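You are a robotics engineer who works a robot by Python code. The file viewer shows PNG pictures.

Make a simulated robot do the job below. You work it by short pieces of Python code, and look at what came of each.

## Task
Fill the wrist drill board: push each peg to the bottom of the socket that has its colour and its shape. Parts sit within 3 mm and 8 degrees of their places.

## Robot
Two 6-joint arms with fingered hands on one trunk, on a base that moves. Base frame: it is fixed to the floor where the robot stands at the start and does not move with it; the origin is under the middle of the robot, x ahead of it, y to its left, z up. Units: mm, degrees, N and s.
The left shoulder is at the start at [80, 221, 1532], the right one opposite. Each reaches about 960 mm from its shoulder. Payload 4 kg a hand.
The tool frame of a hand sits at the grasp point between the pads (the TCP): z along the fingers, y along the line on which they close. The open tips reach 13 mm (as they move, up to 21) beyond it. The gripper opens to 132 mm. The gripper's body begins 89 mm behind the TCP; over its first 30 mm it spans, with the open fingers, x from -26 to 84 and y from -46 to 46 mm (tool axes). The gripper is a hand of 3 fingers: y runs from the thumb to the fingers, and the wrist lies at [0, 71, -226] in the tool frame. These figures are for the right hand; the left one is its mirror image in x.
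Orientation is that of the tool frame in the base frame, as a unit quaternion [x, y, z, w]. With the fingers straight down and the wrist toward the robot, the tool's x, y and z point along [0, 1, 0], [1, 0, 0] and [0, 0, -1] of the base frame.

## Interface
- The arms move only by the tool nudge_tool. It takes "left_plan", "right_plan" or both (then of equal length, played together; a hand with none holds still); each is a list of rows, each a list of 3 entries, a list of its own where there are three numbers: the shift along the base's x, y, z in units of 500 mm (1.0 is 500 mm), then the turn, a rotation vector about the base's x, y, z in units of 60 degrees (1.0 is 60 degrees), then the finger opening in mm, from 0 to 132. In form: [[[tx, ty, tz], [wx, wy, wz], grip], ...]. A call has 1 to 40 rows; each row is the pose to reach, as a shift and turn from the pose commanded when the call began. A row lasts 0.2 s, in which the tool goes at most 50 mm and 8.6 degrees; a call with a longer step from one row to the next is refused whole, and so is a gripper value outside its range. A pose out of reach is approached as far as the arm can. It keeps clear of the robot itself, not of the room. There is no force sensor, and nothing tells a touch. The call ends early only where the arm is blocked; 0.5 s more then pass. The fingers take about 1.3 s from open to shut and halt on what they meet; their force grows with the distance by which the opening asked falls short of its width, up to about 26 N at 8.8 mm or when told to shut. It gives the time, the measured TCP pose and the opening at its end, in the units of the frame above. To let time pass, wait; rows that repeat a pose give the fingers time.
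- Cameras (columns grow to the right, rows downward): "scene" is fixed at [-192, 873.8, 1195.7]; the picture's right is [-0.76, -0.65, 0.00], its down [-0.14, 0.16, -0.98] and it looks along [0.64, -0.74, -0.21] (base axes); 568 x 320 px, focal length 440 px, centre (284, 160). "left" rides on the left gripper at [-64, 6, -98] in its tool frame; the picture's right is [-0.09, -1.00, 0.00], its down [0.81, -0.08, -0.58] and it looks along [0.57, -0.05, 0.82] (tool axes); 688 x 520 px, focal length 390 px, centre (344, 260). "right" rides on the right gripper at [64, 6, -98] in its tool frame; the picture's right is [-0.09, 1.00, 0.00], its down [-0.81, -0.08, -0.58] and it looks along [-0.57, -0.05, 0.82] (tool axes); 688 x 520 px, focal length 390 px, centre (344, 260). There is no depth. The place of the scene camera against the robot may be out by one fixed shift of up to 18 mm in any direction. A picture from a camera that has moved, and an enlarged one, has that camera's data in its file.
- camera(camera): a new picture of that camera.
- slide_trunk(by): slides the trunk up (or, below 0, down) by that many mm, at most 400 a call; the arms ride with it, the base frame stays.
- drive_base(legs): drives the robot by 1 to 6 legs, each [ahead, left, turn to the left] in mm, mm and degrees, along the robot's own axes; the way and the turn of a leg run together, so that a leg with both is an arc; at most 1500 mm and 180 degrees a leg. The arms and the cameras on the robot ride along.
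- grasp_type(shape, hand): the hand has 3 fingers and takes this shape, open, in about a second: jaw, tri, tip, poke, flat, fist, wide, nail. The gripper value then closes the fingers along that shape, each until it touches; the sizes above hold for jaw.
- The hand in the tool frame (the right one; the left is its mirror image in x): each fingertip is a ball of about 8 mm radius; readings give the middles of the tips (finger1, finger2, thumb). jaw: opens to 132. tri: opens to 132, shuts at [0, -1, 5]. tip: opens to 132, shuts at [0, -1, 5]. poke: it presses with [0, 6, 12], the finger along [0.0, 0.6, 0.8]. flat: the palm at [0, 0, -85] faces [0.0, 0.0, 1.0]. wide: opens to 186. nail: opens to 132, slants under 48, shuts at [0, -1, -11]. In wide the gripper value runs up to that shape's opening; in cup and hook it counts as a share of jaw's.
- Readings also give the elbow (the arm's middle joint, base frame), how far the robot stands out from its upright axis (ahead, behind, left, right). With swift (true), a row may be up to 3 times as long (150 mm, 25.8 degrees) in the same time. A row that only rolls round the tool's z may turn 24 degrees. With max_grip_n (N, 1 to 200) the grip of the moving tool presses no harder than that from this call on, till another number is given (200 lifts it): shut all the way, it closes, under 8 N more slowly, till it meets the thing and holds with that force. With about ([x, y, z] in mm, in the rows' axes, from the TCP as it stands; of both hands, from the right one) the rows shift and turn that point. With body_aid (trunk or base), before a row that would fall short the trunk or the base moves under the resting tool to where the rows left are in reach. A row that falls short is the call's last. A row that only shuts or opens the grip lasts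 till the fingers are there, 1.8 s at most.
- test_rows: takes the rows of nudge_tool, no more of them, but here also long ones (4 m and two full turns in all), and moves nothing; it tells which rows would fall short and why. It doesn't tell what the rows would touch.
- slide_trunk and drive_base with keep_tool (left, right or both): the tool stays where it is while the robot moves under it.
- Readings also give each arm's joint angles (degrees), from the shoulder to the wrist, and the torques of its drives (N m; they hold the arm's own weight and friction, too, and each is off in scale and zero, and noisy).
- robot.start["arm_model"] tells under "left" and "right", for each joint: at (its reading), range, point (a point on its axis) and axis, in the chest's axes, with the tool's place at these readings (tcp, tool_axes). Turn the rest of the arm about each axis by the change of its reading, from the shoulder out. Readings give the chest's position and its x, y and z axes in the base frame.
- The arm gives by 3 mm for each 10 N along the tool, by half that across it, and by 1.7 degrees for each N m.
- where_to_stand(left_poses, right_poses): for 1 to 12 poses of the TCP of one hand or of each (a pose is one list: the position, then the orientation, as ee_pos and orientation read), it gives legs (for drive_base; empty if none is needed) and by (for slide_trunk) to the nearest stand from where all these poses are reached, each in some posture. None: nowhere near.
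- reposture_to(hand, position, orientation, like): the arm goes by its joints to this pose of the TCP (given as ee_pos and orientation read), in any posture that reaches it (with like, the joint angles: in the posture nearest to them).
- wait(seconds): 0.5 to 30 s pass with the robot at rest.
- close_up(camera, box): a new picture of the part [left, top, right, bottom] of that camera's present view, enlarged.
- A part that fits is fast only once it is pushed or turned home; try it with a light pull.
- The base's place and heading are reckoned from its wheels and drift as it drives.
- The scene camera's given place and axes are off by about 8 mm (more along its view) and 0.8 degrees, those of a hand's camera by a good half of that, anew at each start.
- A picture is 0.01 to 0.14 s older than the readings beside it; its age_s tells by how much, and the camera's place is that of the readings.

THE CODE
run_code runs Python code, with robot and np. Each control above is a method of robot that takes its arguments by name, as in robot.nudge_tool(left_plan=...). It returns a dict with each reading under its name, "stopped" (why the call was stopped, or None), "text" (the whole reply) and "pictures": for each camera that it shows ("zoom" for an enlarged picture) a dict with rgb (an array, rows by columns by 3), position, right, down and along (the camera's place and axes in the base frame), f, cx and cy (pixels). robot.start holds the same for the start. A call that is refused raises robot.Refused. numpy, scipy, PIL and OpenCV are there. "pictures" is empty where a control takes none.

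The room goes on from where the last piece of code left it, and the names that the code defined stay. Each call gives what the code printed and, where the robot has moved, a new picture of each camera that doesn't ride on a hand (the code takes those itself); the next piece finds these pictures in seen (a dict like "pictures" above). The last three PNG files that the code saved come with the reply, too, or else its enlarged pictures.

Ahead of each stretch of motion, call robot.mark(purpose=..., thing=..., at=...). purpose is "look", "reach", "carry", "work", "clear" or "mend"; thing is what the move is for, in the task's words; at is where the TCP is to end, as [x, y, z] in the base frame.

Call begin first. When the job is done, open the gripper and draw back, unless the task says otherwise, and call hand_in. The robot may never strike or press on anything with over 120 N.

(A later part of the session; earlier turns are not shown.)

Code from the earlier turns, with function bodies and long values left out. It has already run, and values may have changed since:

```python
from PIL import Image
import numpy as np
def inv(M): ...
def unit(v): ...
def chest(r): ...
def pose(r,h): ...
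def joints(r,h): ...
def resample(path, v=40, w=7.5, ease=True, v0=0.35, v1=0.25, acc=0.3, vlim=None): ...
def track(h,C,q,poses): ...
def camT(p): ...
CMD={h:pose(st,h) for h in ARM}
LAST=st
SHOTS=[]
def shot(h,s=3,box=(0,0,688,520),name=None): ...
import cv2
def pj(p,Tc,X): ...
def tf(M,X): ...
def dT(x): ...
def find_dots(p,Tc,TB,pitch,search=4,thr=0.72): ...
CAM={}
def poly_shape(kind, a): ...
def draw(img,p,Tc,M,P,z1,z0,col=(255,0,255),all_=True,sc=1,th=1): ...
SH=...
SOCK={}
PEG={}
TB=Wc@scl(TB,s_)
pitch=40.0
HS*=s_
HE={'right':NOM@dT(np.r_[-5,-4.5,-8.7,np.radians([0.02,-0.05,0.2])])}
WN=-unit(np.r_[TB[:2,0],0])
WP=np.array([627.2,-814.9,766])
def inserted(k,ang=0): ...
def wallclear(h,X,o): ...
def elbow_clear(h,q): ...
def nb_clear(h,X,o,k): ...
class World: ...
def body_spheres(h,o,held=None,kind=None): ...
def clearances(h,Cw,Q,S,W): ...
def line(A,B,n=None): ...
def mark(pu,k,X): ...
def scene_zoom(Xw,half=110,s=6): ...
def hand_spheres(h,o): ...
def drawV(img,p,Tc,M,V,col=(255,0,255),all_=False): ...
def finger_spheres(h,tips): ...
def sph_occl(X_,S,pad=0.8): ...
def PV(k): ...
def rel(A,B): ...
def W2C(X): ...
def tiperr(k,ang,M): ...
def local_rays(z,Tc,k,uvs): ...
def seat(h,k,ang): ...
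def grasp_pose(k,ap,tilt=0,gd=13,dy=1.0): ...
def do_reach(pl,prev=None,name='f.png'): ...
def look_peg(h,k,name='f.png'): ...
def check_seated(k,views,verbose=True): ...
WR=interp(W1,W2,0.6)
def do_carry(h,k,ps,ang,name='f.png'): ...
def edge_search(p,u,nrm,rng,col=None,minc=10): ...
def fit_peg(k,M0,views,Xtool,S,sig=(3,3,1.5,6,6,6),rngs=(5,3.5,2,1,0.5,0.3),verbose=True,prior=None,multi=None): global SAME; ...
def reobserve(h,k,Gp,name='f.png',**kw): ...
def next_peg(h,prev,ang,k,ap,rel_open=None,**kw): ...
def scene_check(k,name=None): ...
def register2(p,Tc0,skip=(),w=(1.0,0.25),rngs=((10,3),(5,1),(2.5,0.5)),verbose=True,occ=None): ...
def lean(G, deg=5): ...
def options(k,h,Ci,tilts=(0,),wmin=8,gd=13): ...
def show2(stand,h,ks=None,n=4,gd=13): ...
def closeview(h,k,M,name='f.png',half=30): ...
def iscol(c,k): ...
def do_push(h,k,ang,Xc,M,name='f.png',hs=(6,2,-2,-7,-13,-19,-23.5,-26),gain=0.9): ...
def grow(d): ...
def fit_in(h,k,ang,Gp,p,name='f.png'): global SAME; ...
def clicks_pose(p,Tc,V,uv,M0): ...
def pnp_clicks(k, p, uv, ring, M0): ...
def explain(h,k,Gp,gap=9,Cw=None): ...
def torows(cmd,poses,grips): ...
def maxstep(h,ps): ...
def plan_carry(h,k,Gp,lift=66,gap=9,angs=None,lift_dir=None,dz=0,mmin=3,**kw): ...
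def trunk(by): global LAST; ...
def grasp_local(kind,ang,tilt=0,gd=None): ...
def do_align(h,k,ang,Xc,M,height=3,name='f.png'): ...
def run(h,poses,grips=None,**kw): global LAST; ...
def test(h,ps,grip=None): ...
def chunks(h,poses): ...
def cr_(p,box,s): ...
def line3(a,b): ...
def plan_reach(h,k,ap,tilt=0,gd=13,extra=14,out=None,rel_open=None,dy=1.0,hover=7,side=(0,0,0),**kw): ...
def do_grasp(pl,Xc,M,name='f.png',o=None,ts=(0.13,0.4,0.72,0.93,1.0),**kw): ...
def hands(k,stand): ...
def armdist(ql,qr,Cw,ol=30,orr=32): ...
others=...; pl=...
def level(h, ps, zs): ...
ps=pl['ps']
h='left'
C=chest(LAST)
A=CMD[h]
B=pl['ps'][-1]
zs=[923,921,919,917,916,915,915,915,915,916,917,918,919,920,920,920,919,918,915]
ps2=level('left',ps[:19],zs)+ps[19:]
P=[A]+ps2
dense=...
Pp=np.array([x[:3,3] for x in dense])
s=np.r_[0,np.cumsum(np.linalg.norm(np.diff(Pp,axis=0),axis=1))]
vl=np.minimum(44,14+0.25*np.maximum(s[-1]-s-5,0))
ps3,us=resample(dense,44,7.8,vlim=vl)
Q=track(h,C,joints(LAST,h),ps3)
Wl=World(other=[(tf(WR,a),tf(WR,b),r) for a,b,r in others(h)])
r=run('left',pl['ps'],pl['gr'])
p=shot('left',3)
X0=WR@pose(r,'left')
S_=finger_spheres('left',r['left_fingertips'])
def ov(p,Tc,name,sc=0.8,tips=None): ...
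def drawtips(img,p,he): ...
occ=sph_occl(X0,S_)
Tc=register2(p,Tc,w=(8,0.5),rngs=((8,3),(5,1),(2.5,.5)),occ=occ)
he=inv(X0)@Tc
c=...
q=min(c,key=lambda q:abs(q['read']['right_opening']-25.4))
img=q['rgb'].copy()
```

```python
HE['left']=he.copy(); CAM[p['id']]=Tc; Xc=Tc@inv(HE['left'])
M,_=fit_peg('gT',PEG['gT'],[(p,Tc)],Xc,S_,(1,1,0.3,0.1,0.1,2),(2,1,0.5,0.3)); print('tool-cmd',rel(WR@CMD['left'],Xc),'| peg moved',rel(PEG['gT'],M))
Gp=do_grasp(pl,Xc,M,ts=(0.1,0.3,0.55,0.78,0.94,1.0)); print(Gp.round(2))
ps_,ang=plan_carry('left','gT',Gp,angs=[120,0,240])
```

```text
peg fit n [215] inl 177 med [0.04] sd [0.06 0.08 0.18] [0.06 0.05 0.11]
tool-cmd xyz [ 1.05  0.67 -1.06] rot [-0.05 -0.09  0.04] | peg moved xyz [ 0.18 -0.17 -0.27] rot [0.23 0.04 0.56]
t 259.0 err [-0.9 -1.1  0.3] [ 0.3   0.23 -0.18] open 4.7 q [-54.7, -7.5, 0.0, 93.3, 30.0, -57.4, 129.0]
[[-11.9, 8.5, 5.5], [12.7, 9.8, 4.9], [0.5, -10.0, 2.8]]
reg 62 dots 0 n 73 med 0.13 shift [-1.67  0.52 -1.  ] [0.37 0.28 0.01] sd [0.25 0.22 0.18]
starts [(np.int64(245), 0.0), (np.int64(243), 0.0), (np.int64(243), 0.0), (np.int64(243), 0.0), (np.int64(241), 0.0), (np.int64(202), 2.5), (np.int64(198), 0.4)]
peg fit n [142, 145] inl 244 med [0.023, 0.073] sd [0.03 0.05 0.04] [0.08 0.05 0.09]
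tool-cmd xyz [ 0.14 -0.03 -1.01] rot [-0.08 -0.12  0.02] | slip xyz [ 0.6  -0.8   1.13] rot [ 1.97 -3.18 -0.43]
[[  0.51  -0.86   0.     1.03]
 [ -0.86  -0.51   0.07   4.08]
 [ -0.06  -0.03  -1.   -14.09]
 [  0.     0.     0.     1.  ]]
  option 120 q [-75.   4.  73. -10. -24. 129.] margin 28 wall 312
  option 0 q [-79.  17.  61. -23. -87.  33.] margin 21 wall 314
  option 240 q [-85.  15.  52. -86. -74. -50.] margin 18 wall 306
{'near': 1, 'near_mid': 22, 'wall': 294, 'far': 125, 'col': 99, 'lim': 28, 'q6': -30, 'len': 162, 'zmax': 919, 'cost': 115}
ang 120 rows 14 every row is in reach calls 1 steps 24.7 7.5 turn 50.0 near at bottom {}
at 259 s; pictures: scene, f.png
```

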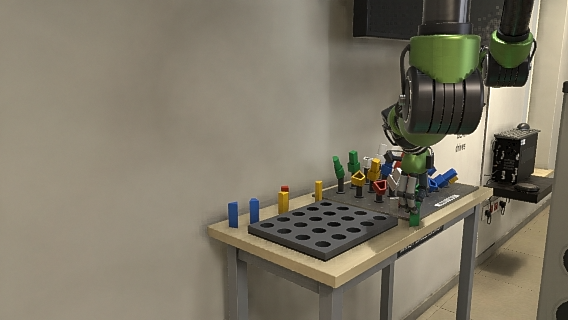

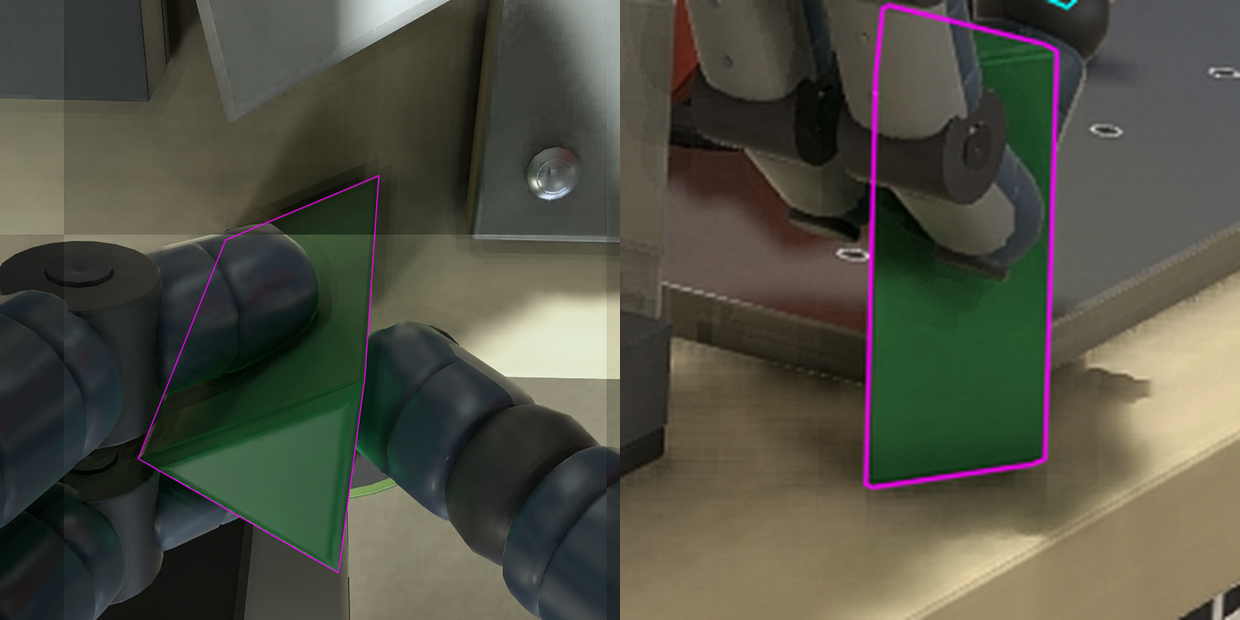

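```python
print([x[:3,3].round().tolist() for x in ps_])
Xc,M,x=do_carry('left','gT',ps_,ang); ov(SHOTS[-1],CAM[SHOTS[-1]['id']],'g.png',0.6)
```

```text
[[264.0, -118.0, 855.0], [264.0, -118.0, 868.0], [264.0, -118.0, 885.0], [264.0, -118.0, 902.0], [263.0, -122.0, 919.0], [255.0, -145.0, 917.0], [247.0, -168.0, 913.0], [243.0, -189.0, 910.0], [247.0, -209.0, 909.0], [255.0, -228.0, 907.0], [264.0, -247.0, 904.0], [273.0, -259.0, 900.0], [279.0, -263.0, 894.0], [283.0, -264.0, 890.0]]
t 262.3 err [ 0.6 -0.7 -0.5] [ 0.22 -0.12  0.15] open 4.2 q [-78.5, 0.7, 0.0, 81.3, -13.9, -29.4, 134.1]
[[-11.9, 8.5, 5.5], [12.0, 9.5, 5.2], [0.5, -10.0, 2.8]]
reg 63 dots 0 n 393 med 0.28 shift [-0.48 -0.19 -1.32] [-0.21 -0.02 -0.02] sd [0.07 0.11 0.05]
starts [(np.int64(177), 0.0), (np.int64(175), 0.0), (np.int64(175), 0.0), (np.int64(175), 0.0), (np.int64(175), 0.0), (np.int64(175), 0.0), (np.int64(174), 0.0)]
peg fit n [97, 136] inl 177 med [0.015, 0.135] sd [0.05 0.06 0.05] [0.08 0.06 0.15]
tool-cmd xyz [-0.78  0.15 -0.26] rot [-0.3   0.21  0.07] | slip xyz [-0.89  0.11  0.61] rot [ 0.42 -1.38 -0.15]
tip in socket frame [-0.46  0.77  9.91] rot [ 0.08 -1.23 -0.2 ]
at 262 s; pictures: scene, f.png, g.png
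```

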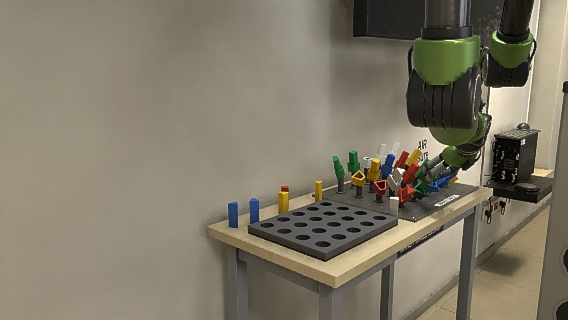

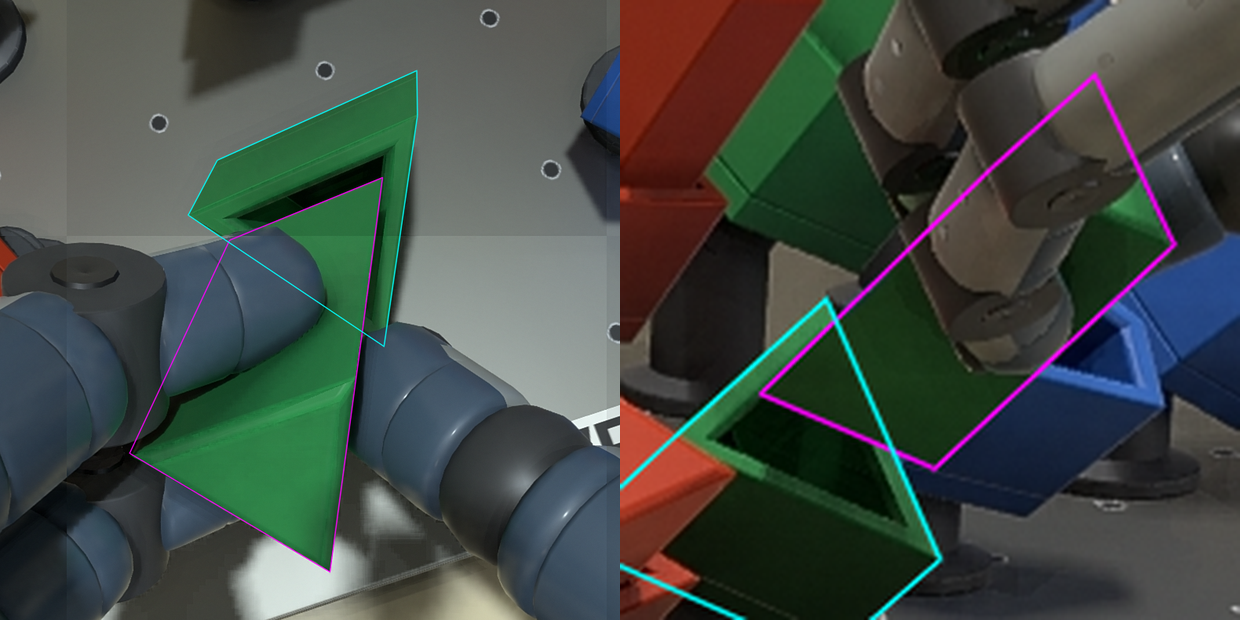

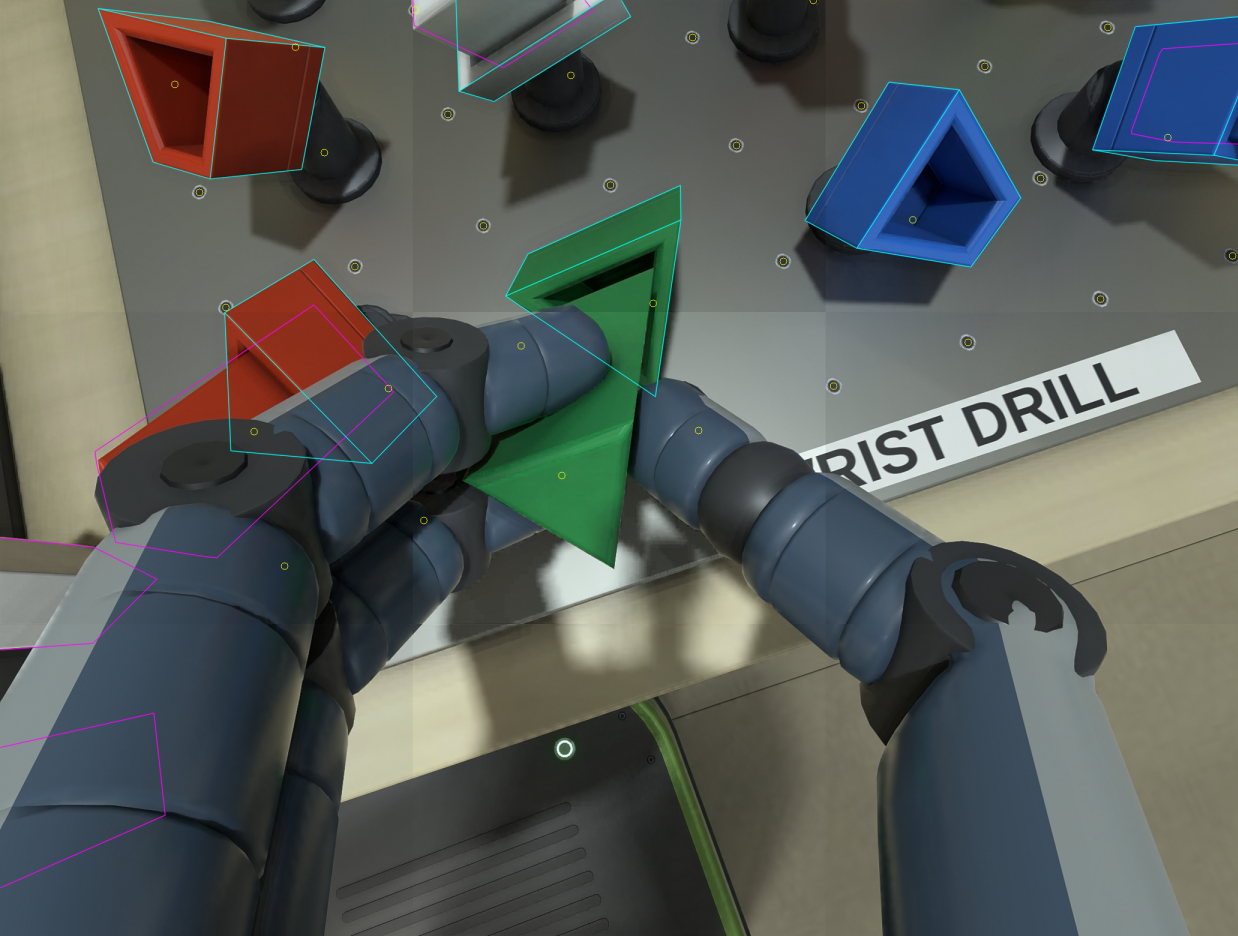

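```python
Xc,M,x=do_push('left','gT',ang,Xc,M,hs=(8,3,-2,-7,-13,-19,-23.5,-26))
p=SHOTS[-2]; print(len(find_dots(p,CAM[p['id']],TB,pitch,5,0.3)),find_dots(p,CAM[p['id']],TB,pitch,5,0.3)[:,4].round(2))
```

```text
t 264.3 err [-1.   0.5  1.7] [0.08 0.01 0.19] open 4.2 q [-76.3, 4.7, 0.0, 72.2, -15.1, -24.1, 134.5]
[[-12.5, 7.7, 4.9], [12.0, 9.5, 5.2], [0.5, -10.0, 2.8]]
reg 64 dots 0 n 327 med 0.31 shift [ 0.34 -0.58 -0.4 ] [-0.25  0.02 -0.09] sd [0.06 0.08 0.04]
if it did not slip: tip in socket frame [  0.37   0.26 -24.05] rot [-0.02 -0.25  0.23]
inliers/depth [(128, -23.8), (125, -23.7), (119, -23.7), (75, -23.8), (58, -25.0), (52, -22.9)]
tool-cmd xyz [-0.82 -0.06 -2.23] rot [-0.2   0.31 -0.17]
tip in socket frame [ -0.31   0.89 -23.76] rot [ 0.44  0.62 -0.05]
19 [0.69 0.69 0.65 0.35 0.68 0.34 0.69 0.39 0.68 0.61 0.68 0.69 0.7  0.69
 0.67 0.68 0.7  0.32 0.69]
at 264 s; pictures: scene, f.png
```

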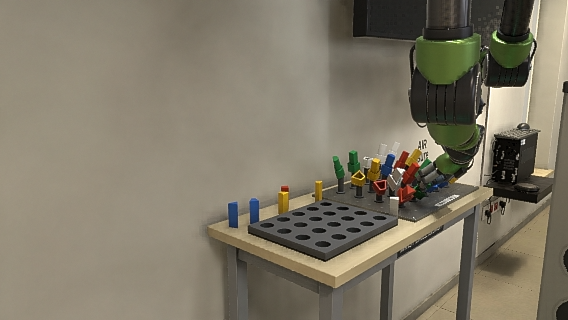

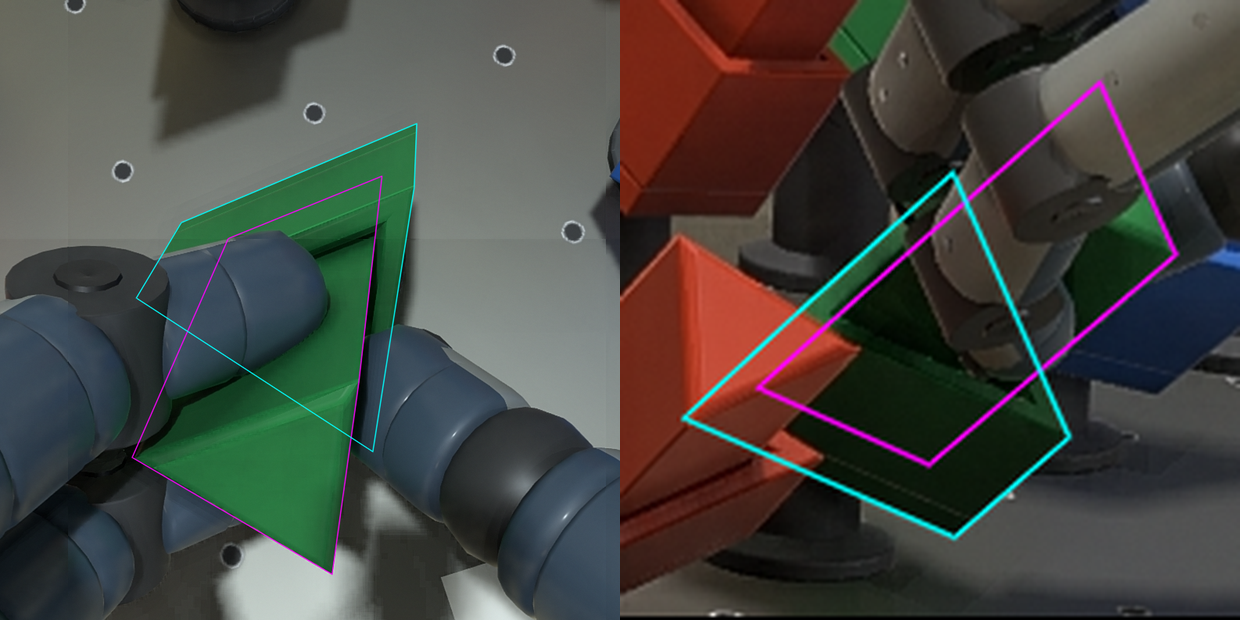

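```python
find_dots.__defaults__=(4,0.6)
seat('left','gT',ang)
for i in(63,64):
    p=SHOTS[i]; X0=WR@pose(p['read'],'left'); CAM[i]=register2(p,CAM[i],skip=('gT',),w=(4,0.8),occ=sph_occl(X0,finger_spheres('left',p['read']['left_fingertips'])))
for i in range(61,65):
    p=SHOTS[i]; print(i,rel(HE['left'],inv(WR@pose(p['read'],'left'))@CAM[i]),'|',rel(HE['left'],inv(WR@p['cmd'])@CAM[i]))
for a,b in(('yP','rP'),('rP','yP')):
    old=PEG[a]; PEG[a]=inserted(a,0); G,_,w=grasp_local('P',180,0,12)
    print(b,'after',a,nb_clear('left',inserted(b,0)@inv(lean(G,4)),w+15,b)); PEG[a]=old
for k in('yP','rP'):
    X,w=grasp_pose(k,180,0,12,0); print(k,round(w,1),nb_clear('left',X,w+12,k),wallclear('left',X,w+12).round(1),X[:3,:3].round(2).tolist())
```

```text
reg 63 dots 16 n 425 med 0.34 shift [-0.14  0.09 -0.05] [0.02 0.04 0.02] sd [0.04 0.05 0.03]
reg 64 dots 15 n 357 med 0.38 shift [-0.08  0.08 -0.1 ] [0.01 0.03 0.01] sd [0.03 0.04 0.02]
61 xyz [0. 0. 0.] rot [0. 0. 0.] | xyz [-0.65  1.61 -0.28] rot [ 0.1  -0.06  0.01]
62 xyz [-1.67  0.52 -1.  ] rot [0.37 0.28 0.01] | xyz [ 0.16  0.95 -0.73] rot [ 0.13 -0.07 -0.02]
63 xyz [-0.62 -0.1  -1.37] rot [-0.19  0.02 -0.  ] | xyz [ 0.37 -0.76 -0.73] rot [-0.17 -0.26 -0.11]
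64 xyz [ 0.26 -0.5  -0.5 ] rot [-0.24  0.05 -0.08] | xyz [ 0.26  0.13 -2.41] rot [-0.28 -0.06 -0.26]
rP after yP {}
yP after rP {}
yP 20.7 {} 32.3 [[0.09, -1.0, 0.0], [-1.0, -0.09, -0.0], [0.0, -0.0, -1.0]]
rP 20.7 {} 9.9 [[0.69, -0.72, 0.0], [-0.72, -0.69, -0.0], [0.0, -0.0, -1.0]]
at 264 s; pictures: none, as the robot has not moved
```

```python
HE['left']=HE['left']@dT(np.r_[-0.4,0,-0.7,np.radians([-0.05,0.05,-0.02])])
pl=next_peg('left','gT',ang,'yP',180,rel_open=21,extra=12,dy=0,gd=12,hover=9)
print([x[:3,3].round().tolist() for x in pl['ps']],np.round(pl['gr'])); print(nb_clear('left',WR@CMD['left'],21,'gT'))
Q=track('left',chest(LAST),joints(LAST,'left'),pl['ps']); print(np.degrees(Q).round()[::2],min(elbow_clear('left',q) for q in Q))
```

```text
{'near': 6, 'near_mid': 22, 'wall': 32, 'far': 124, 'col': 97, 'lim': 27, 'q6': -28, 'len': 449, 'zmax': 934, 'cost': 2322}
rows 35 every row is in reach calls 2 steps 19.0 7.9 turn 110.0 open 32.7 nb {} wall 32.3 q [ -25.   13.   69.  -25.  -50. -138.]
[[305.0, -275.0, 864.0], [300.0, -273.0, 870.0], [292.0, -269.0, 879.0], [281.0, -263.0, 891.0], [276.0, -250.0, 903.0], [277.0, -239.0, 912.0], [280.0, -229.0, 918.0], [284.0, -219.0, 923.0], [289.0, -209.0, 927.0], [296.0, -198.0, 931.0], [303.0, -187.0, 933.0], [311.0, -177.0, 934.0], [320.0, -167.0, 935.0], [330.0, -157.0, 934.0], [340.0, -147.0, 933.0], [351.0, -137.0, 931.0], [361.0, -127.0, 929.0], [372.0, -116.0, 927.0], [383.0, -106.0, 924.0], [393.0, -96.0, 922.0], [405.0, -86.0, 920.0], [417.0, -76.0, 919.0], [429.0, -65.0, 918.0], [441.0, -55.0, 917.0], [454.0, -45.0, 916.0], [466.0, -35.0, 916.0], [479.0, -26.0, 915.0], [491.0, -17.0, 915.0], [503.0, -9.0, 915.0], [515.0, -1.0, 914.0], [526.0, 7.0, 912.0], [538.0, 15.0, 910.0], [549.0, 22.0, 906.0], [560.0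, 28.0, 899.0], [562.0, 30.0, 889.0], [562.0, 30.0, 884.0]] [21. 21. 21. 21. 22. 23. 24. 24. 25. 26. 26. 27. 28. 28. 29. 30. 31. 31.
 32. 33. 33. 33. 33. 33. 33. 33. 33. 33. 33. 33. 33. 33. 33. 33. 33. 33.]
{}
[[ -76.    5.   72.  -14.  -23.  133.]
 [ -78.    3.   77.  -15.  -27.  135.]
 [ -79.   -2.   86.  -13.  -33.  127.]
 [ -78.   -6.   92.   -6.  -38.  105.]
 [ -75.  -10.   97.   -0.  -44.   83.]
 [ -69.  -13.  100.    5.  -49.   61.]
 [ -63.  -15.  103.    7.  -55.   39.]
 [ -55.  -16.  104.    8.  -61.   16.]
 [ -47.  -15.  103.    8.  -65.   -6.]
 [ -39.  -14.  103.    6.  -69.  -27.]
 [ -33.  -11.  101.    3.  -72.  -47.]
 [ -29.   -7.   99.   -0.  -73.  -65.]
 [ -26.   -3.   96.   -4.  -74.  -82.]
 [ -24.    2.   93.   -8.  -73.  -97.]
 [ -24.    5.   90.  -13.  -71. -111.]
 [ -24.    9.   86.  -17.  -67. -124.]
 [ -25.   11.   82.  -20.  -62. -136.]
 [ -25.   12.   77.  -23.  -56. -142.]] 171.6256050511761
at 264 s; pictures: scene
```

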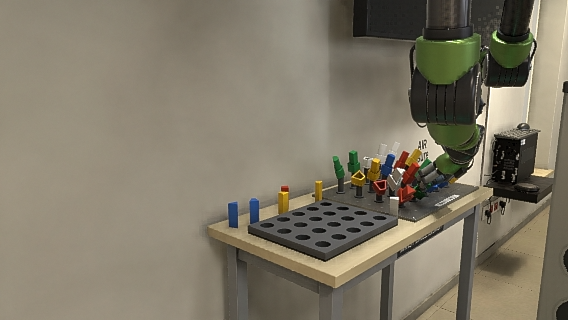

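```python
Xc,M=do_reach(pl,'gT','g.png'); scene_check('gT','c.png'); ov(SHOTS[-1],CAM[SHOTS[-1]['id']],'f.png',0.6,True)
```

```text
t 265.5 err [ 1.6 -1.1 -1. ] [-0.06  0.04  0.25] open 21.5 q [-76.2, 4.8, 0.0, 71.8, -14.9, -23.8, 134.3]
t 273.9 err [-0.  -0.6 -0.6] [ 0.03  0.35 -0.19] open 30.3 q [-25.6, 11.7, 0.0, 77.4, -23.5, -55.8, -141.6]
reg 65 dots 9 n 335 med 0.31 shift [-0.7  -0.85 -1.12] [-0.12  0.16 -0.  ] sd [0.05 0.06 0.09]
peg fit n [217] inl 213 med [0.007] sd [0.07 0.02 0.12] [0.03 0.08 0.12]
tool-cmd xyz [-0.5   0.59  0.09] rot [-0.21  0.05  0.09] | peg moved xyz [-0.12  0.02  0.19] rot [-0.03  0.1   0.05]
seated gT inl 134 top offset [ 0.74 -0.28 -0.13] [-0.9  0.2 -0.2]
at 274 s; pictures: scene, g.png, c.png, f.png
```

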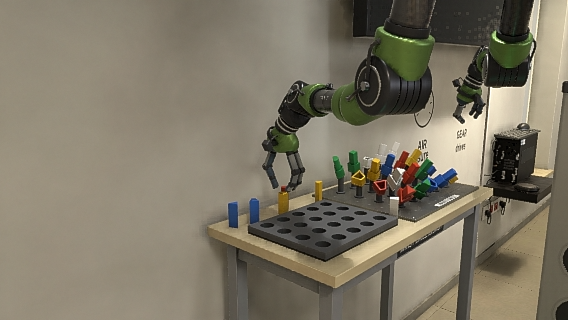

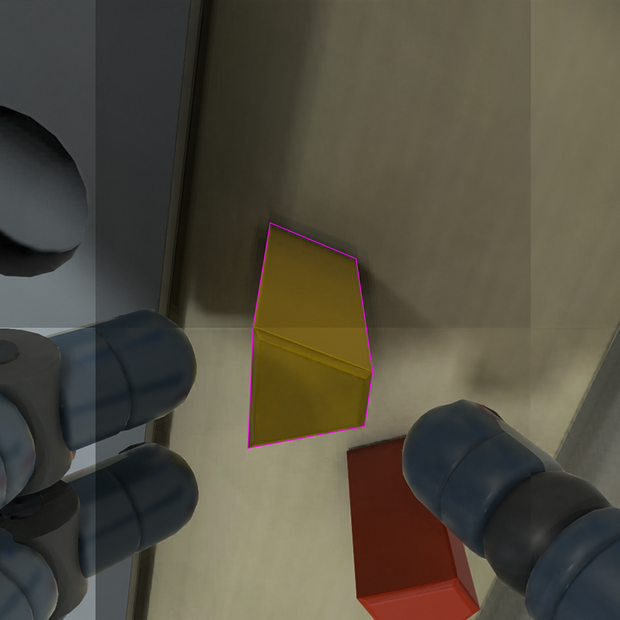

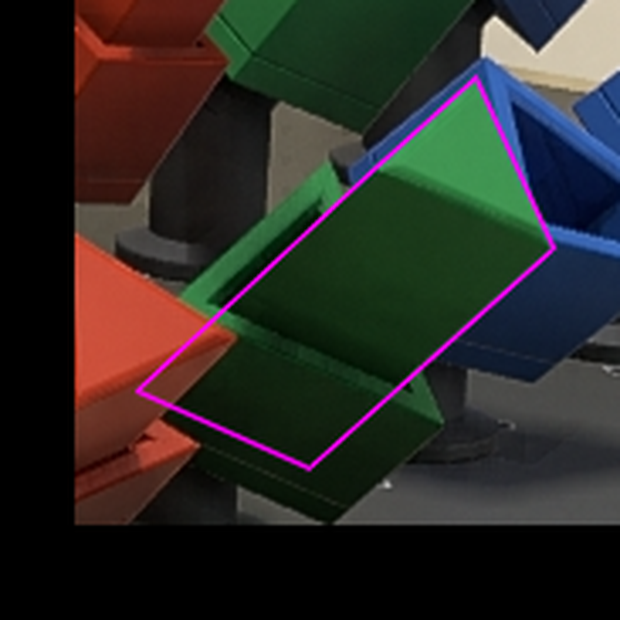

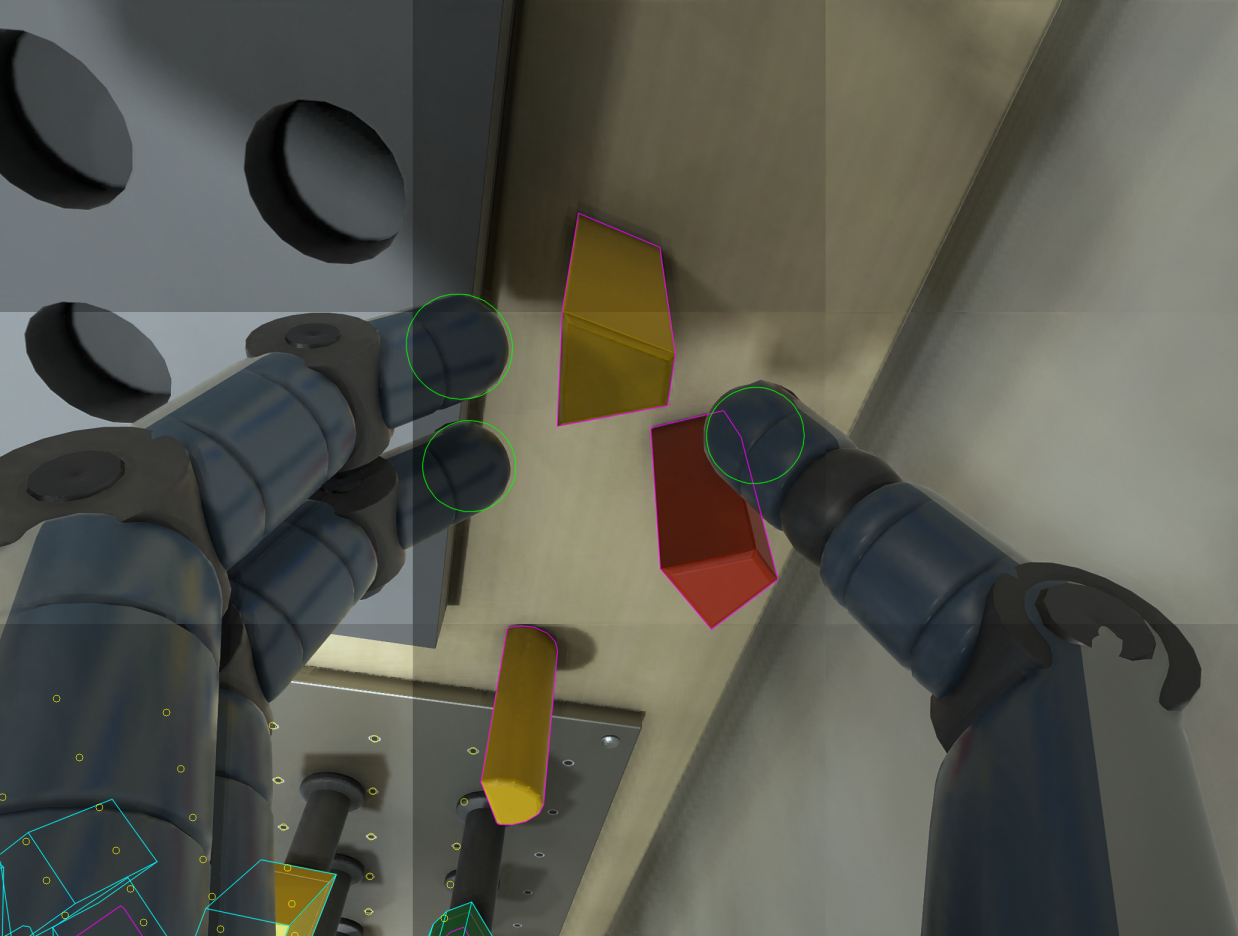

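```python
Gp=do_grasp(pl,Xc,M); print(Gp.round(2))
ps_,ang=plan_carry('left','yP',Gp)
print([x[:3,3].round().tolist() for x in ps_])
```

```text
t 276.5 err [0.2 0.9 0.4] [-0.14  0.51 -0.25] open 15.5 q [-25.6, 13.0, 0.0, 70.0, -25.4, -50.2, -138.4]
[[-12.4, 17.2, 6.0], [11.3, 16.4, 5.1], [-0.3, -15.3, 3.0]]
reg 66 dots 5 n 139 med 0.22 shift [-0.84 -0.33  0.18] [-0.1   0.15  0.01] sd [0.11 0.11 0.17]
starts [(np.int64(262), 0.0), (np.int64(261), 0.0), (np.int64(261), 0.0), (np.int64(261), 0.0), (np.int64(261), 0.0), (np.int64(261), 0.0), (np.int64(260), 0.0)]
peg fit n [185, 114] inl 259 med [0.05, 0.098] sd [0.07 0.02 0.07] [0.04 0.07 0.14]
tool-cmd xyz [-0.83  0.23 -0.15] rot [-0.38  0.18  0.17] | slip xyz [ 0.24 -1.87  0.79] rot [ 4.46 -0.36  0.02]
[[ 1.000e+00 -0.000e+00 -1.000e-02  1.300e-01]
 [-0.000e+00 -1.000e+00  8.000e-02  2.770e+00]
 [-1.000e-02 -8.000e-02 -1.000e+00 -1.273e+01]
 [ 0.000e+00  0.000e+00  0.000e+00  1.000e+00]]
  option 0 q [-38.  16.  71.  31. -89.  18.] margin 19 wall 127
{'near': 0, 'near_mid': 22, 'wall': 36, 'far': 168, 'col': 168, 'lim': 7, 'q6': -61, 'len': 232, 'zmax': 939, 'cost': 1016}
ang 0 rows 28 every row is in reach calls 1 steps 17.4 7.8 turn 167.0 near at bottom {}
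[[563.0, 29.0, 858.0], [563.0, 29.0, 872.0], [563.0, 29.0, 889.0], [563.0, 29.0, 907.0], [560.0, 26.0, 922.0], [556.0, 17.0, 924.0], [551.0, 9.0, 924.0], [547.0, -0.0, 925.0], [542.0, -9.0, 926.0], [536.0, -18.0, 926.0], [531.0, -27.0, 927.0], [525.0, -36.0, 927.0], [520.0, -45.0, 928.0], [515.0, -54.0, 929.0], [509.0, -63.0, 929.0], [504.0, -72.0, 930.0], [499.0, -81.0, 930.0], [494.0, -90.0, 931.0], [489.0, -99.0, 931.0], [483.0, -108.0, 933.0], [478.0, -116.0, 934.0], [472.0, -125.0, 936.0], [467.0, -134.0, 938.0], [462.0, -143.0, 939.0], [457.0, -153.0, 939.0], [454.0, -164.0, 936.0], [455.0, -170.0, 929.0], [456.0, -173.0, 924.0]]
at 277 s; pictures: scene, f.png
```

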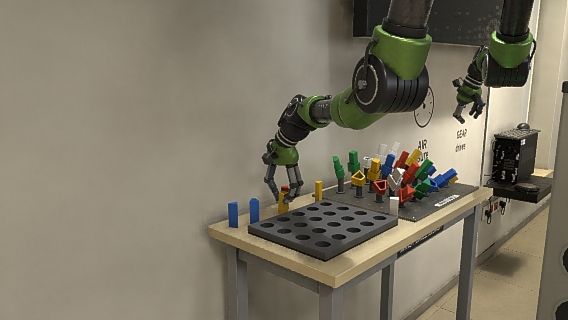

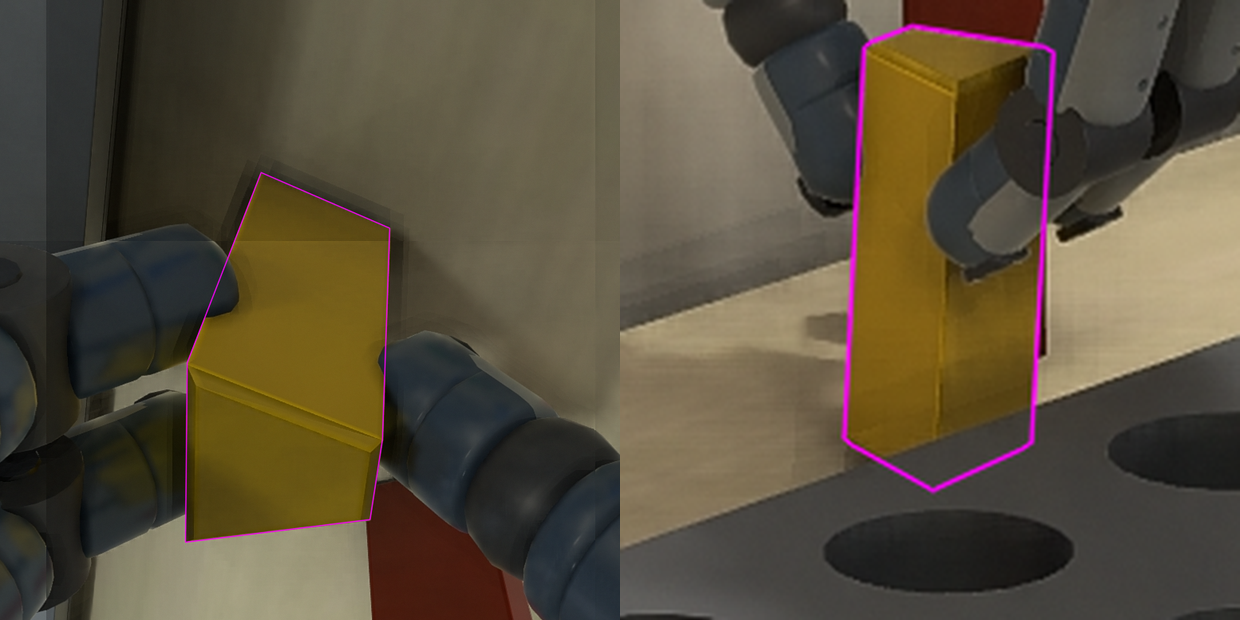

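```python
Xc,M,x=do_carry('left','yP',ps_,ang)
```

```text
t 282.6 err [ 0.1 -0.6 -1. ] [0.12 0.04 0.06] open 16.4 q [-36.9, 12.2, 0.0, 80.3, 30.9, -94.7, 20.7]
[[-12.3, 16.2, 6.0], [13.0, 16.7, 4.7], [-0.3, -15.3, 3.0]]
reg 67 dots 8 n 424 med 0.34 shift [-0.62  0.11 -1.18] [-0.18 -0.01 -0.02] sd [0.06 0.06 0.04]
starts [(np.int64(299), 0.0), (np.int64(298), 0.1), (np.int64(298), 0.1), (np.int64(298), 0.1), (np.int64(298), 0.1), (np.int64(298), 0.1), (np.int64(298), 0.1)]
peg fit n [176, 168] inl 295 med [0.056, 0.047] sd [0.04 0.02 0.04] [0.04 0.06 0.13]
tool-cmd xyz [-0.23  0.35 -0.05] rot [ 0.03  0.31 -0.04] | slip xyz [ 0.14  0.45 -0.06] rot [-0.81 -0.09 -0.29]
tip in socket frame [ 0.24 -0.49  9.03] rot [-0.78 -0.4  -0.23]
at 283 s; pictures: scene, f.png
```

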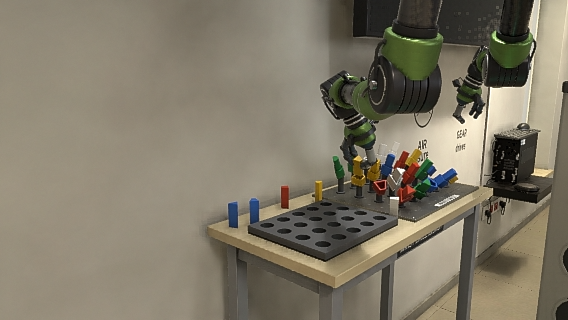

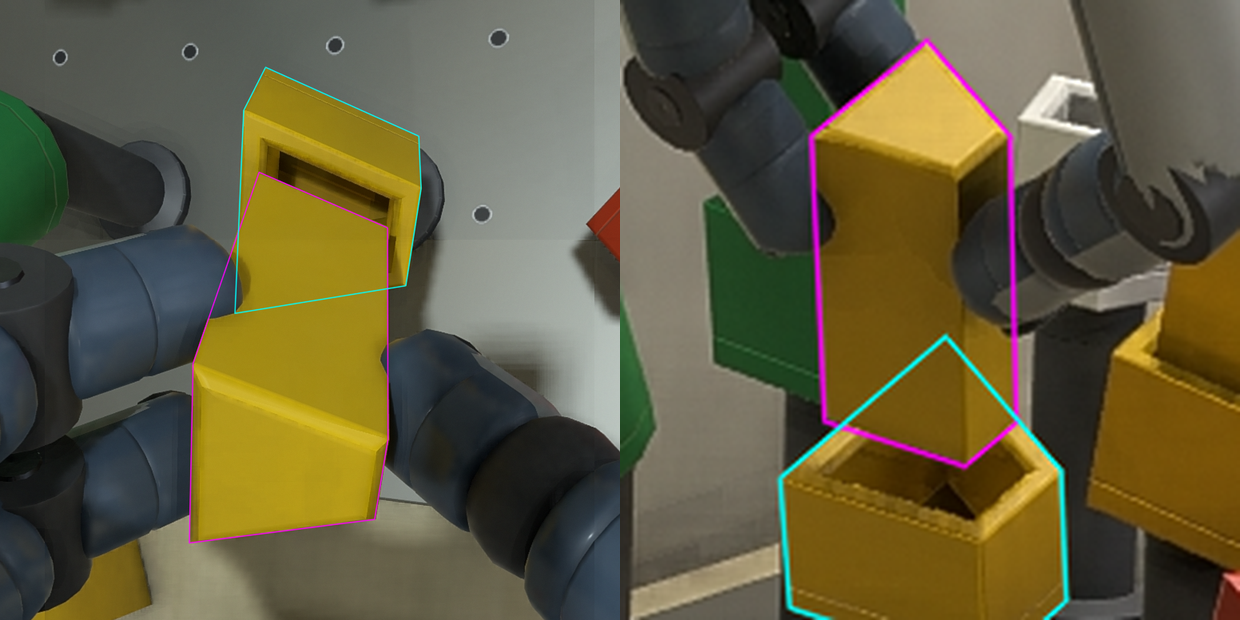

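```python
Xc,M,x=do_push('left','yP',ang,Xc,M,hs=(7,3,-2,-7,-13,-19,-23.5,-26))
if x[2]<-23.2:
    pl=next_peg('left','yP',ang,'rP',180,rel_open=31,extra=10,dy=0,gd=12,hover=9,side=(-3,0,0))
    print([x[:3,3].round().tolist() for x in pl['ps']],np.round(pl['gr'])); print(nb_clear('left',WR@CMD['left'],31,'yP'))
    print([round(wallclear('left',WR@X,g)) for X,g in zip(pl['ps'],pl['gr'])])
    X=pl['X']; S=hand_spheres('left',pl['o']); print(((tf(X,S[:,:3])-WP)@WN-S[:,3]).round())
```

```text
t 284.4 err [1.7 1.2 0.7] [ 0.04 -0.17  0.31] open 16.4 q [-37.7, 15.8, 0.0, 70.6, 31.3, -89.2, 18.3]
[[-12.3, 16.2, 6.0], [13.0, 16.7, 4.7], [-0.3, -15.3, 3.0]]
reg 68 dots 7 n 358 med 0.31 shift [ 1.61 -0.64 -1.46] [-0.19 -0.08 -0.05] sd [0.05 0.05 0.03]
if it did not slip: tip in socket frame [  0.22  -0.33 -24.36] rot [-0.47 -0.08  0.07]
inliers/depth [(167, -24.1), (167, -24.1), (166, -24.1), (156, -24.1), (127, -24.1), (87, -24.6)]
tool-cmd xyz [-0.1   0.41 -1.69] rot [-0.36  0.36 -0.13]
tip in socket frame [  0.3   -0.07 -24.13] rot [-0.15 -0.22  0.27]
{'near': 6, 'near_mid': 24, 'wall': 13, 'far': 158, 'col': 174, 'lim': 7, 'q6': -75, 'len': 231, 'zmax': 932, 'cost': 669}
rows 22 every row is in reach calls 1 steps 21.7 7.9 turn 131.0 open 31 nb {} wall 10.2 q [-32.  32.  40. -42. -67. -89.]
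[[465.0, -191.0, 896.0], [463.0, -187.0, 902.0], [460.0, -180.0, 912.0], [456.0, -171.0, 926.0], [458.0, -156.0, 932.0], [463.0, -144.0, 932.0], [469.0, -135.0, 929.0], [477.0, -127.0, 925.0], [484.0, -119.0, 921.0], [490.0, -110.0, 919.0], [496.0, -102.0, 917.0], [503.0, -93.0, 916.0], [510.0, -84.0, 915.0], [517.0, -75.0, 914.0], [523.0, -67.0, 913.0], [528.0, -58.0, 913.0], [533.0, -49.0, 912.0], [541.0, -40.0, 910.0], [556.0, -32.0, 909.0], [576.0, -24.0, 906.0], [592.0, -19.0, 899.0], [594.0, -19.0, 889.0], [594.0, -19.0, 884.0]] [31 31 31 31 31 31 31 31 31 31 31 31 31 31 31 31 31 31 31 31 31 31 31]
{}
[123, 125, 128, 132, 124, 114, 104, 95, 86, 79, 73, 68, 64, 61, 61, 63, 67, 65, 51, 32, 16, 13, 13]
[56. 60. 63. 67. 68. 63. 55. 73. 77. 80. 84. 86. 80. 72. 32. 27. 21. 17.
 10. 18. 24. 13. 91. 83. 31. 41. 39.]
at 284 s; pictures: scene, f.png
```

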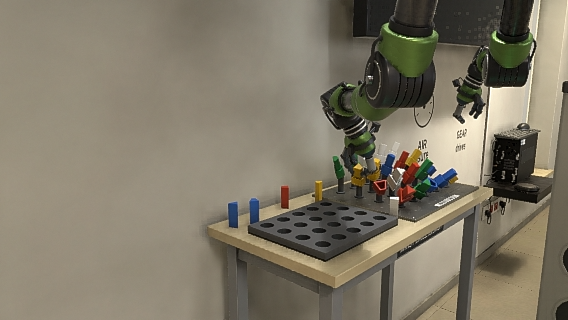

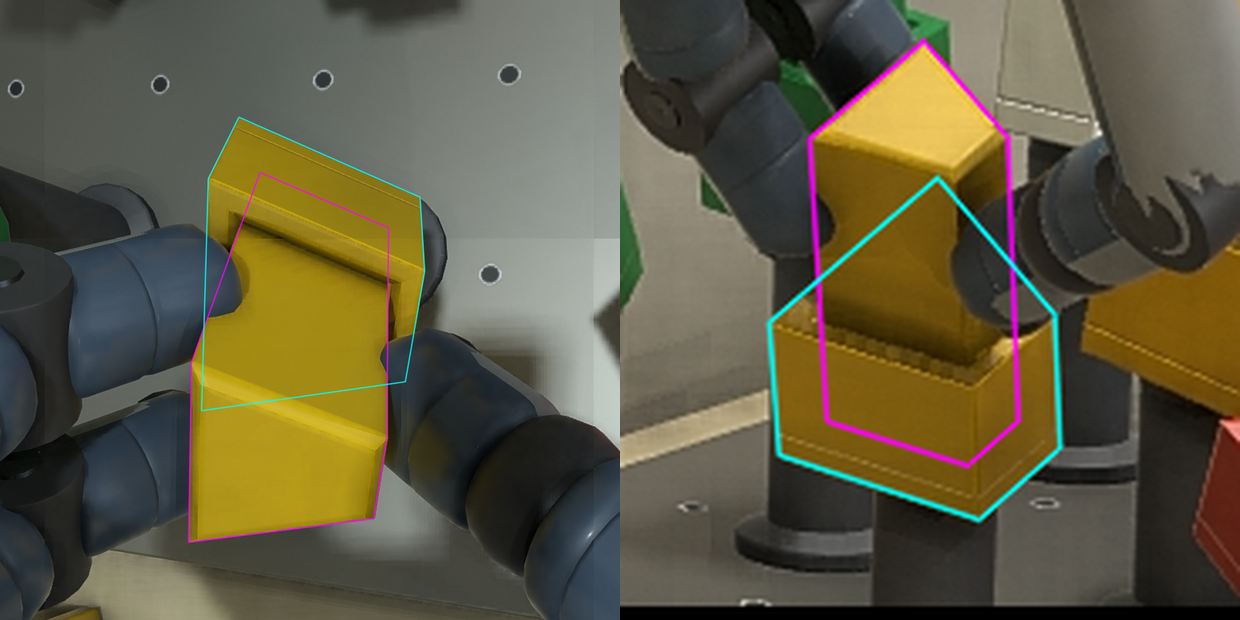

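```python
Xc,M=do_reach(pl,'yP','g.png'); scene_check('yP'); ov(SHOTS[-1],CAM[SHOTS[-1]['id']],'f.png',0.6,True)
z=scene_zoom(tf(Xc,[0,0,-60]),130,4); Image.fromarray(z['rgb']).save('s.png')
```

```text
t 285.6 err [ 0.4 -0.6  0.1] [ 0.04 -0.17  0.31] open 30.7 q [-37.8, 15.9, 0.0, 70.4, 31.3, -89.1, 18.3]
t 290.6 err [0.3 0.4 0.5] [-0.09  0.33  0.28] open 30.7 q [-31.8, 28.3, 0.0, 52.8, -40.1, -74.0, -95.4]
reg 69 dots 0 n 126 med 0.22 shift [-0.43  0.69  0.11] [ 0.27 -0.06  0.13] sd [0.2  0.2  0.21]
peg fit n [236] inl 236 med [0.025] sd [0.07 0.02 0.12] [0.03 0.05 0.11]
tool-cmd xyz [ 0.16  0.02 -0.54] rot [-0.3  -0.43 -0.15] | peg moved xyz [-0.03  0.    0.01] rot [ 0.   -0.04  0.04]
seated yP inl 131 top offset [ 0.08 -0.19 -0.97] [ 0.1  0.  -0.3]
at 291 s; pictures: scene, g.png, f.png, s.png
```

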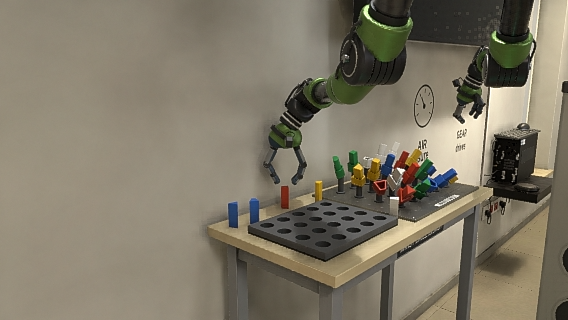

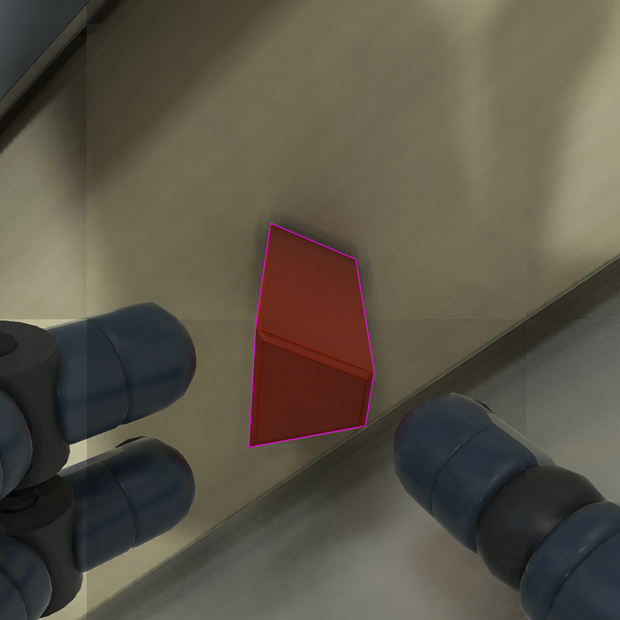

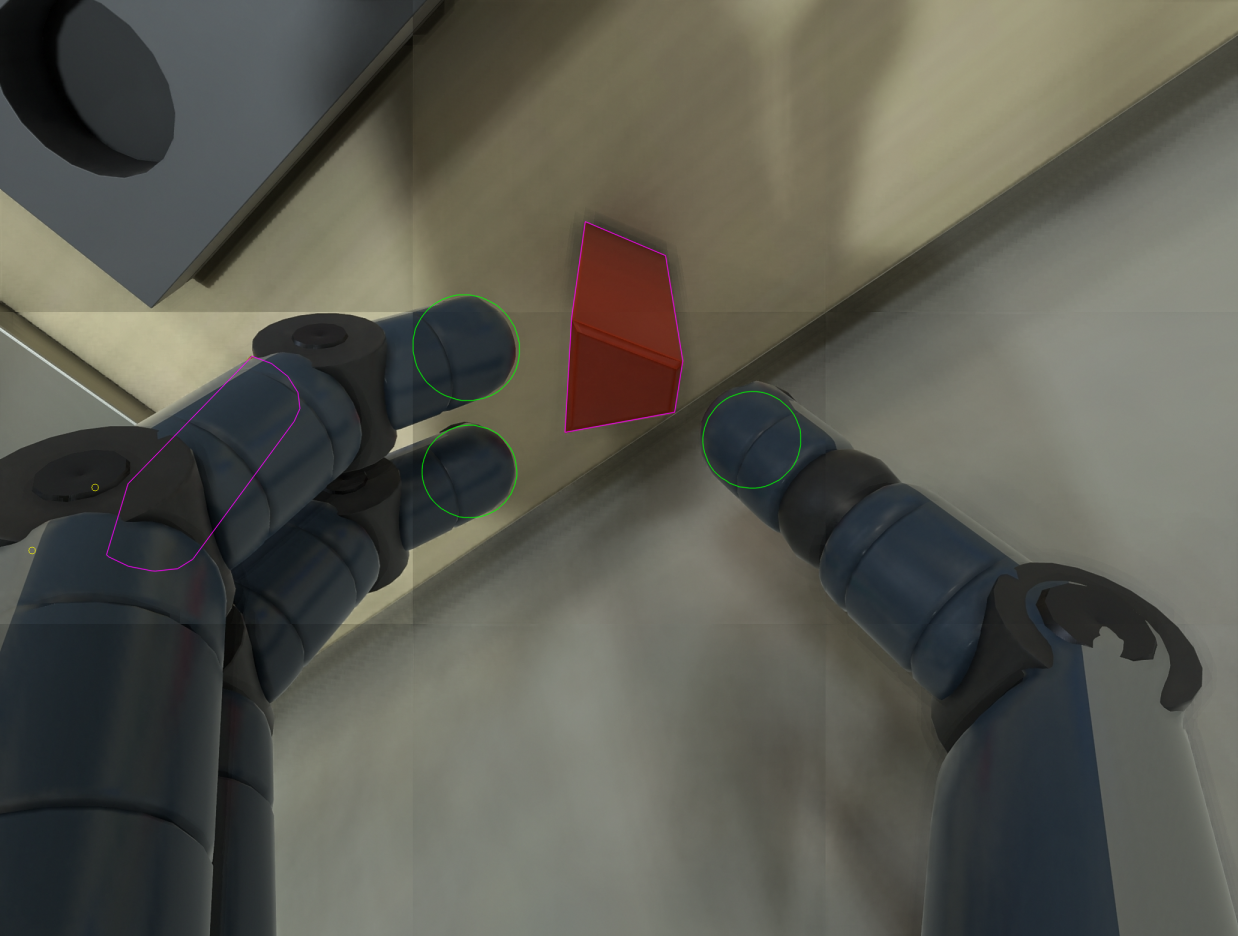

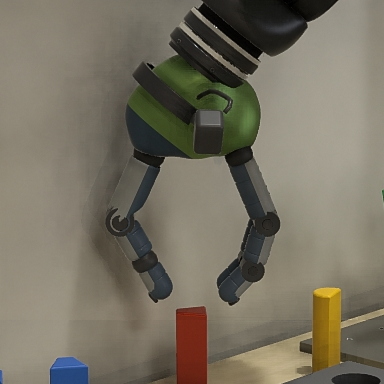

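```python
Gp=do_grasp(pl,Xc,M); print(Gp.round(2))
ps_,ang=plan_carry('left','rP',Gp,lift=60,lift_dir=(-0.15,0,1))
print([x[:3,3].round().tolist() for x in ps_]); print([round(wallclear('left',WR@X,18)) for X in ps_])
```

```text
t 293.2 err [ 1.  -0.4  0.2] [-0.01  0.15 -0.22] open 17.5 q [-31.7, 31.4, 0.0, 41.5, -42.5, -67.0, -89.6]
[[-12.6, 17.1, 5.4], [12.6, 16.9, 5.6], [-0.5, -14.7, 2.5]]
reg 70 dots 0 n 1 med 0.0 shift [0. 0. 0.] [0. 0. 0.] sd [1. 1. 1.]
starts [(np.int64(296), 0.0), (np.int64(296), 0.0), (np.int64(295), 0.0), (np.int64(293), 0.0), (np.int64(291), 0.0), (np.int64(203), 0.2), (np.int64(201), 0.2)]
peg fit n [149, 187] inl 289 med [0.05, 0.034] sd [0.07 0.03 0.05] [0.04 0.07 0.12]
tool-cmd xyz [ 1.02 -0.45 -0.23] rot [-0.11 -0.09  0.22] | slip xyz [ 0.92 -1.92  0.63] rot [ 3.46  0.5  -0.78]
[[ 1.00e+00  1.00e-02  1.00e-02  1.07e+00]
 [ 1.00e-02 -1.00e+00  6.00e-02  2.50e+00]
 [ 1.00e-02 -6.00e-02 -1.00e+00 -1.26e+01]
 [ 0.00e+00  0.00e+00  0.00e+00  1.00e+00]]
  option 0 q [-52.   3.  85.   7. -81.  11.] margin 28 wall 228
{'near': 0, 'near_mid': 22, 'wall': 22, 'far': 160, 'col': 113, 'lim': 12, 'q6': -77, 'len': 280, 'zmax': 928, 'cost': 481}
ang 0 rows 20 every row is in reach calls 1 steps 27.5 7.9 turn 106.0 near at bottom {}
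[[595.0, -19.0, 858.0], [593.0, -19.0, 872.0], [591.0, -19.0, 889.0], [588.0, -19.0, 907.0], [572.0, -23.0, 922.0], [546.0, -32.0, 925.0], [526.0, -42.0, 926.0], [511.0, -51.0, 927.0], [496.0, -62.0, 928.0], [481.0, -71.0, 928.0], [465.0, -81.0, 928.0], [450.0, -91.0, 928.0], [435.0, -102.0, 928.0], [420.0, -112.0, 927.0], [405.0, -123.0, 927.0], [391.0, -134.0, 926.0], [377.0, -147.0, 923.0], [367.0, -160.0, 917.0], [370.0, -167.0, 909.0], [372.0, -170.0, 905.0]]
[14, 16, 19, 22, 39, 65, 86, 103, 119, 133, 149, 165, 183, 201, 216, 229, 242, 251, 249, 246]
at 293 s; pictures: scene, f.png
```

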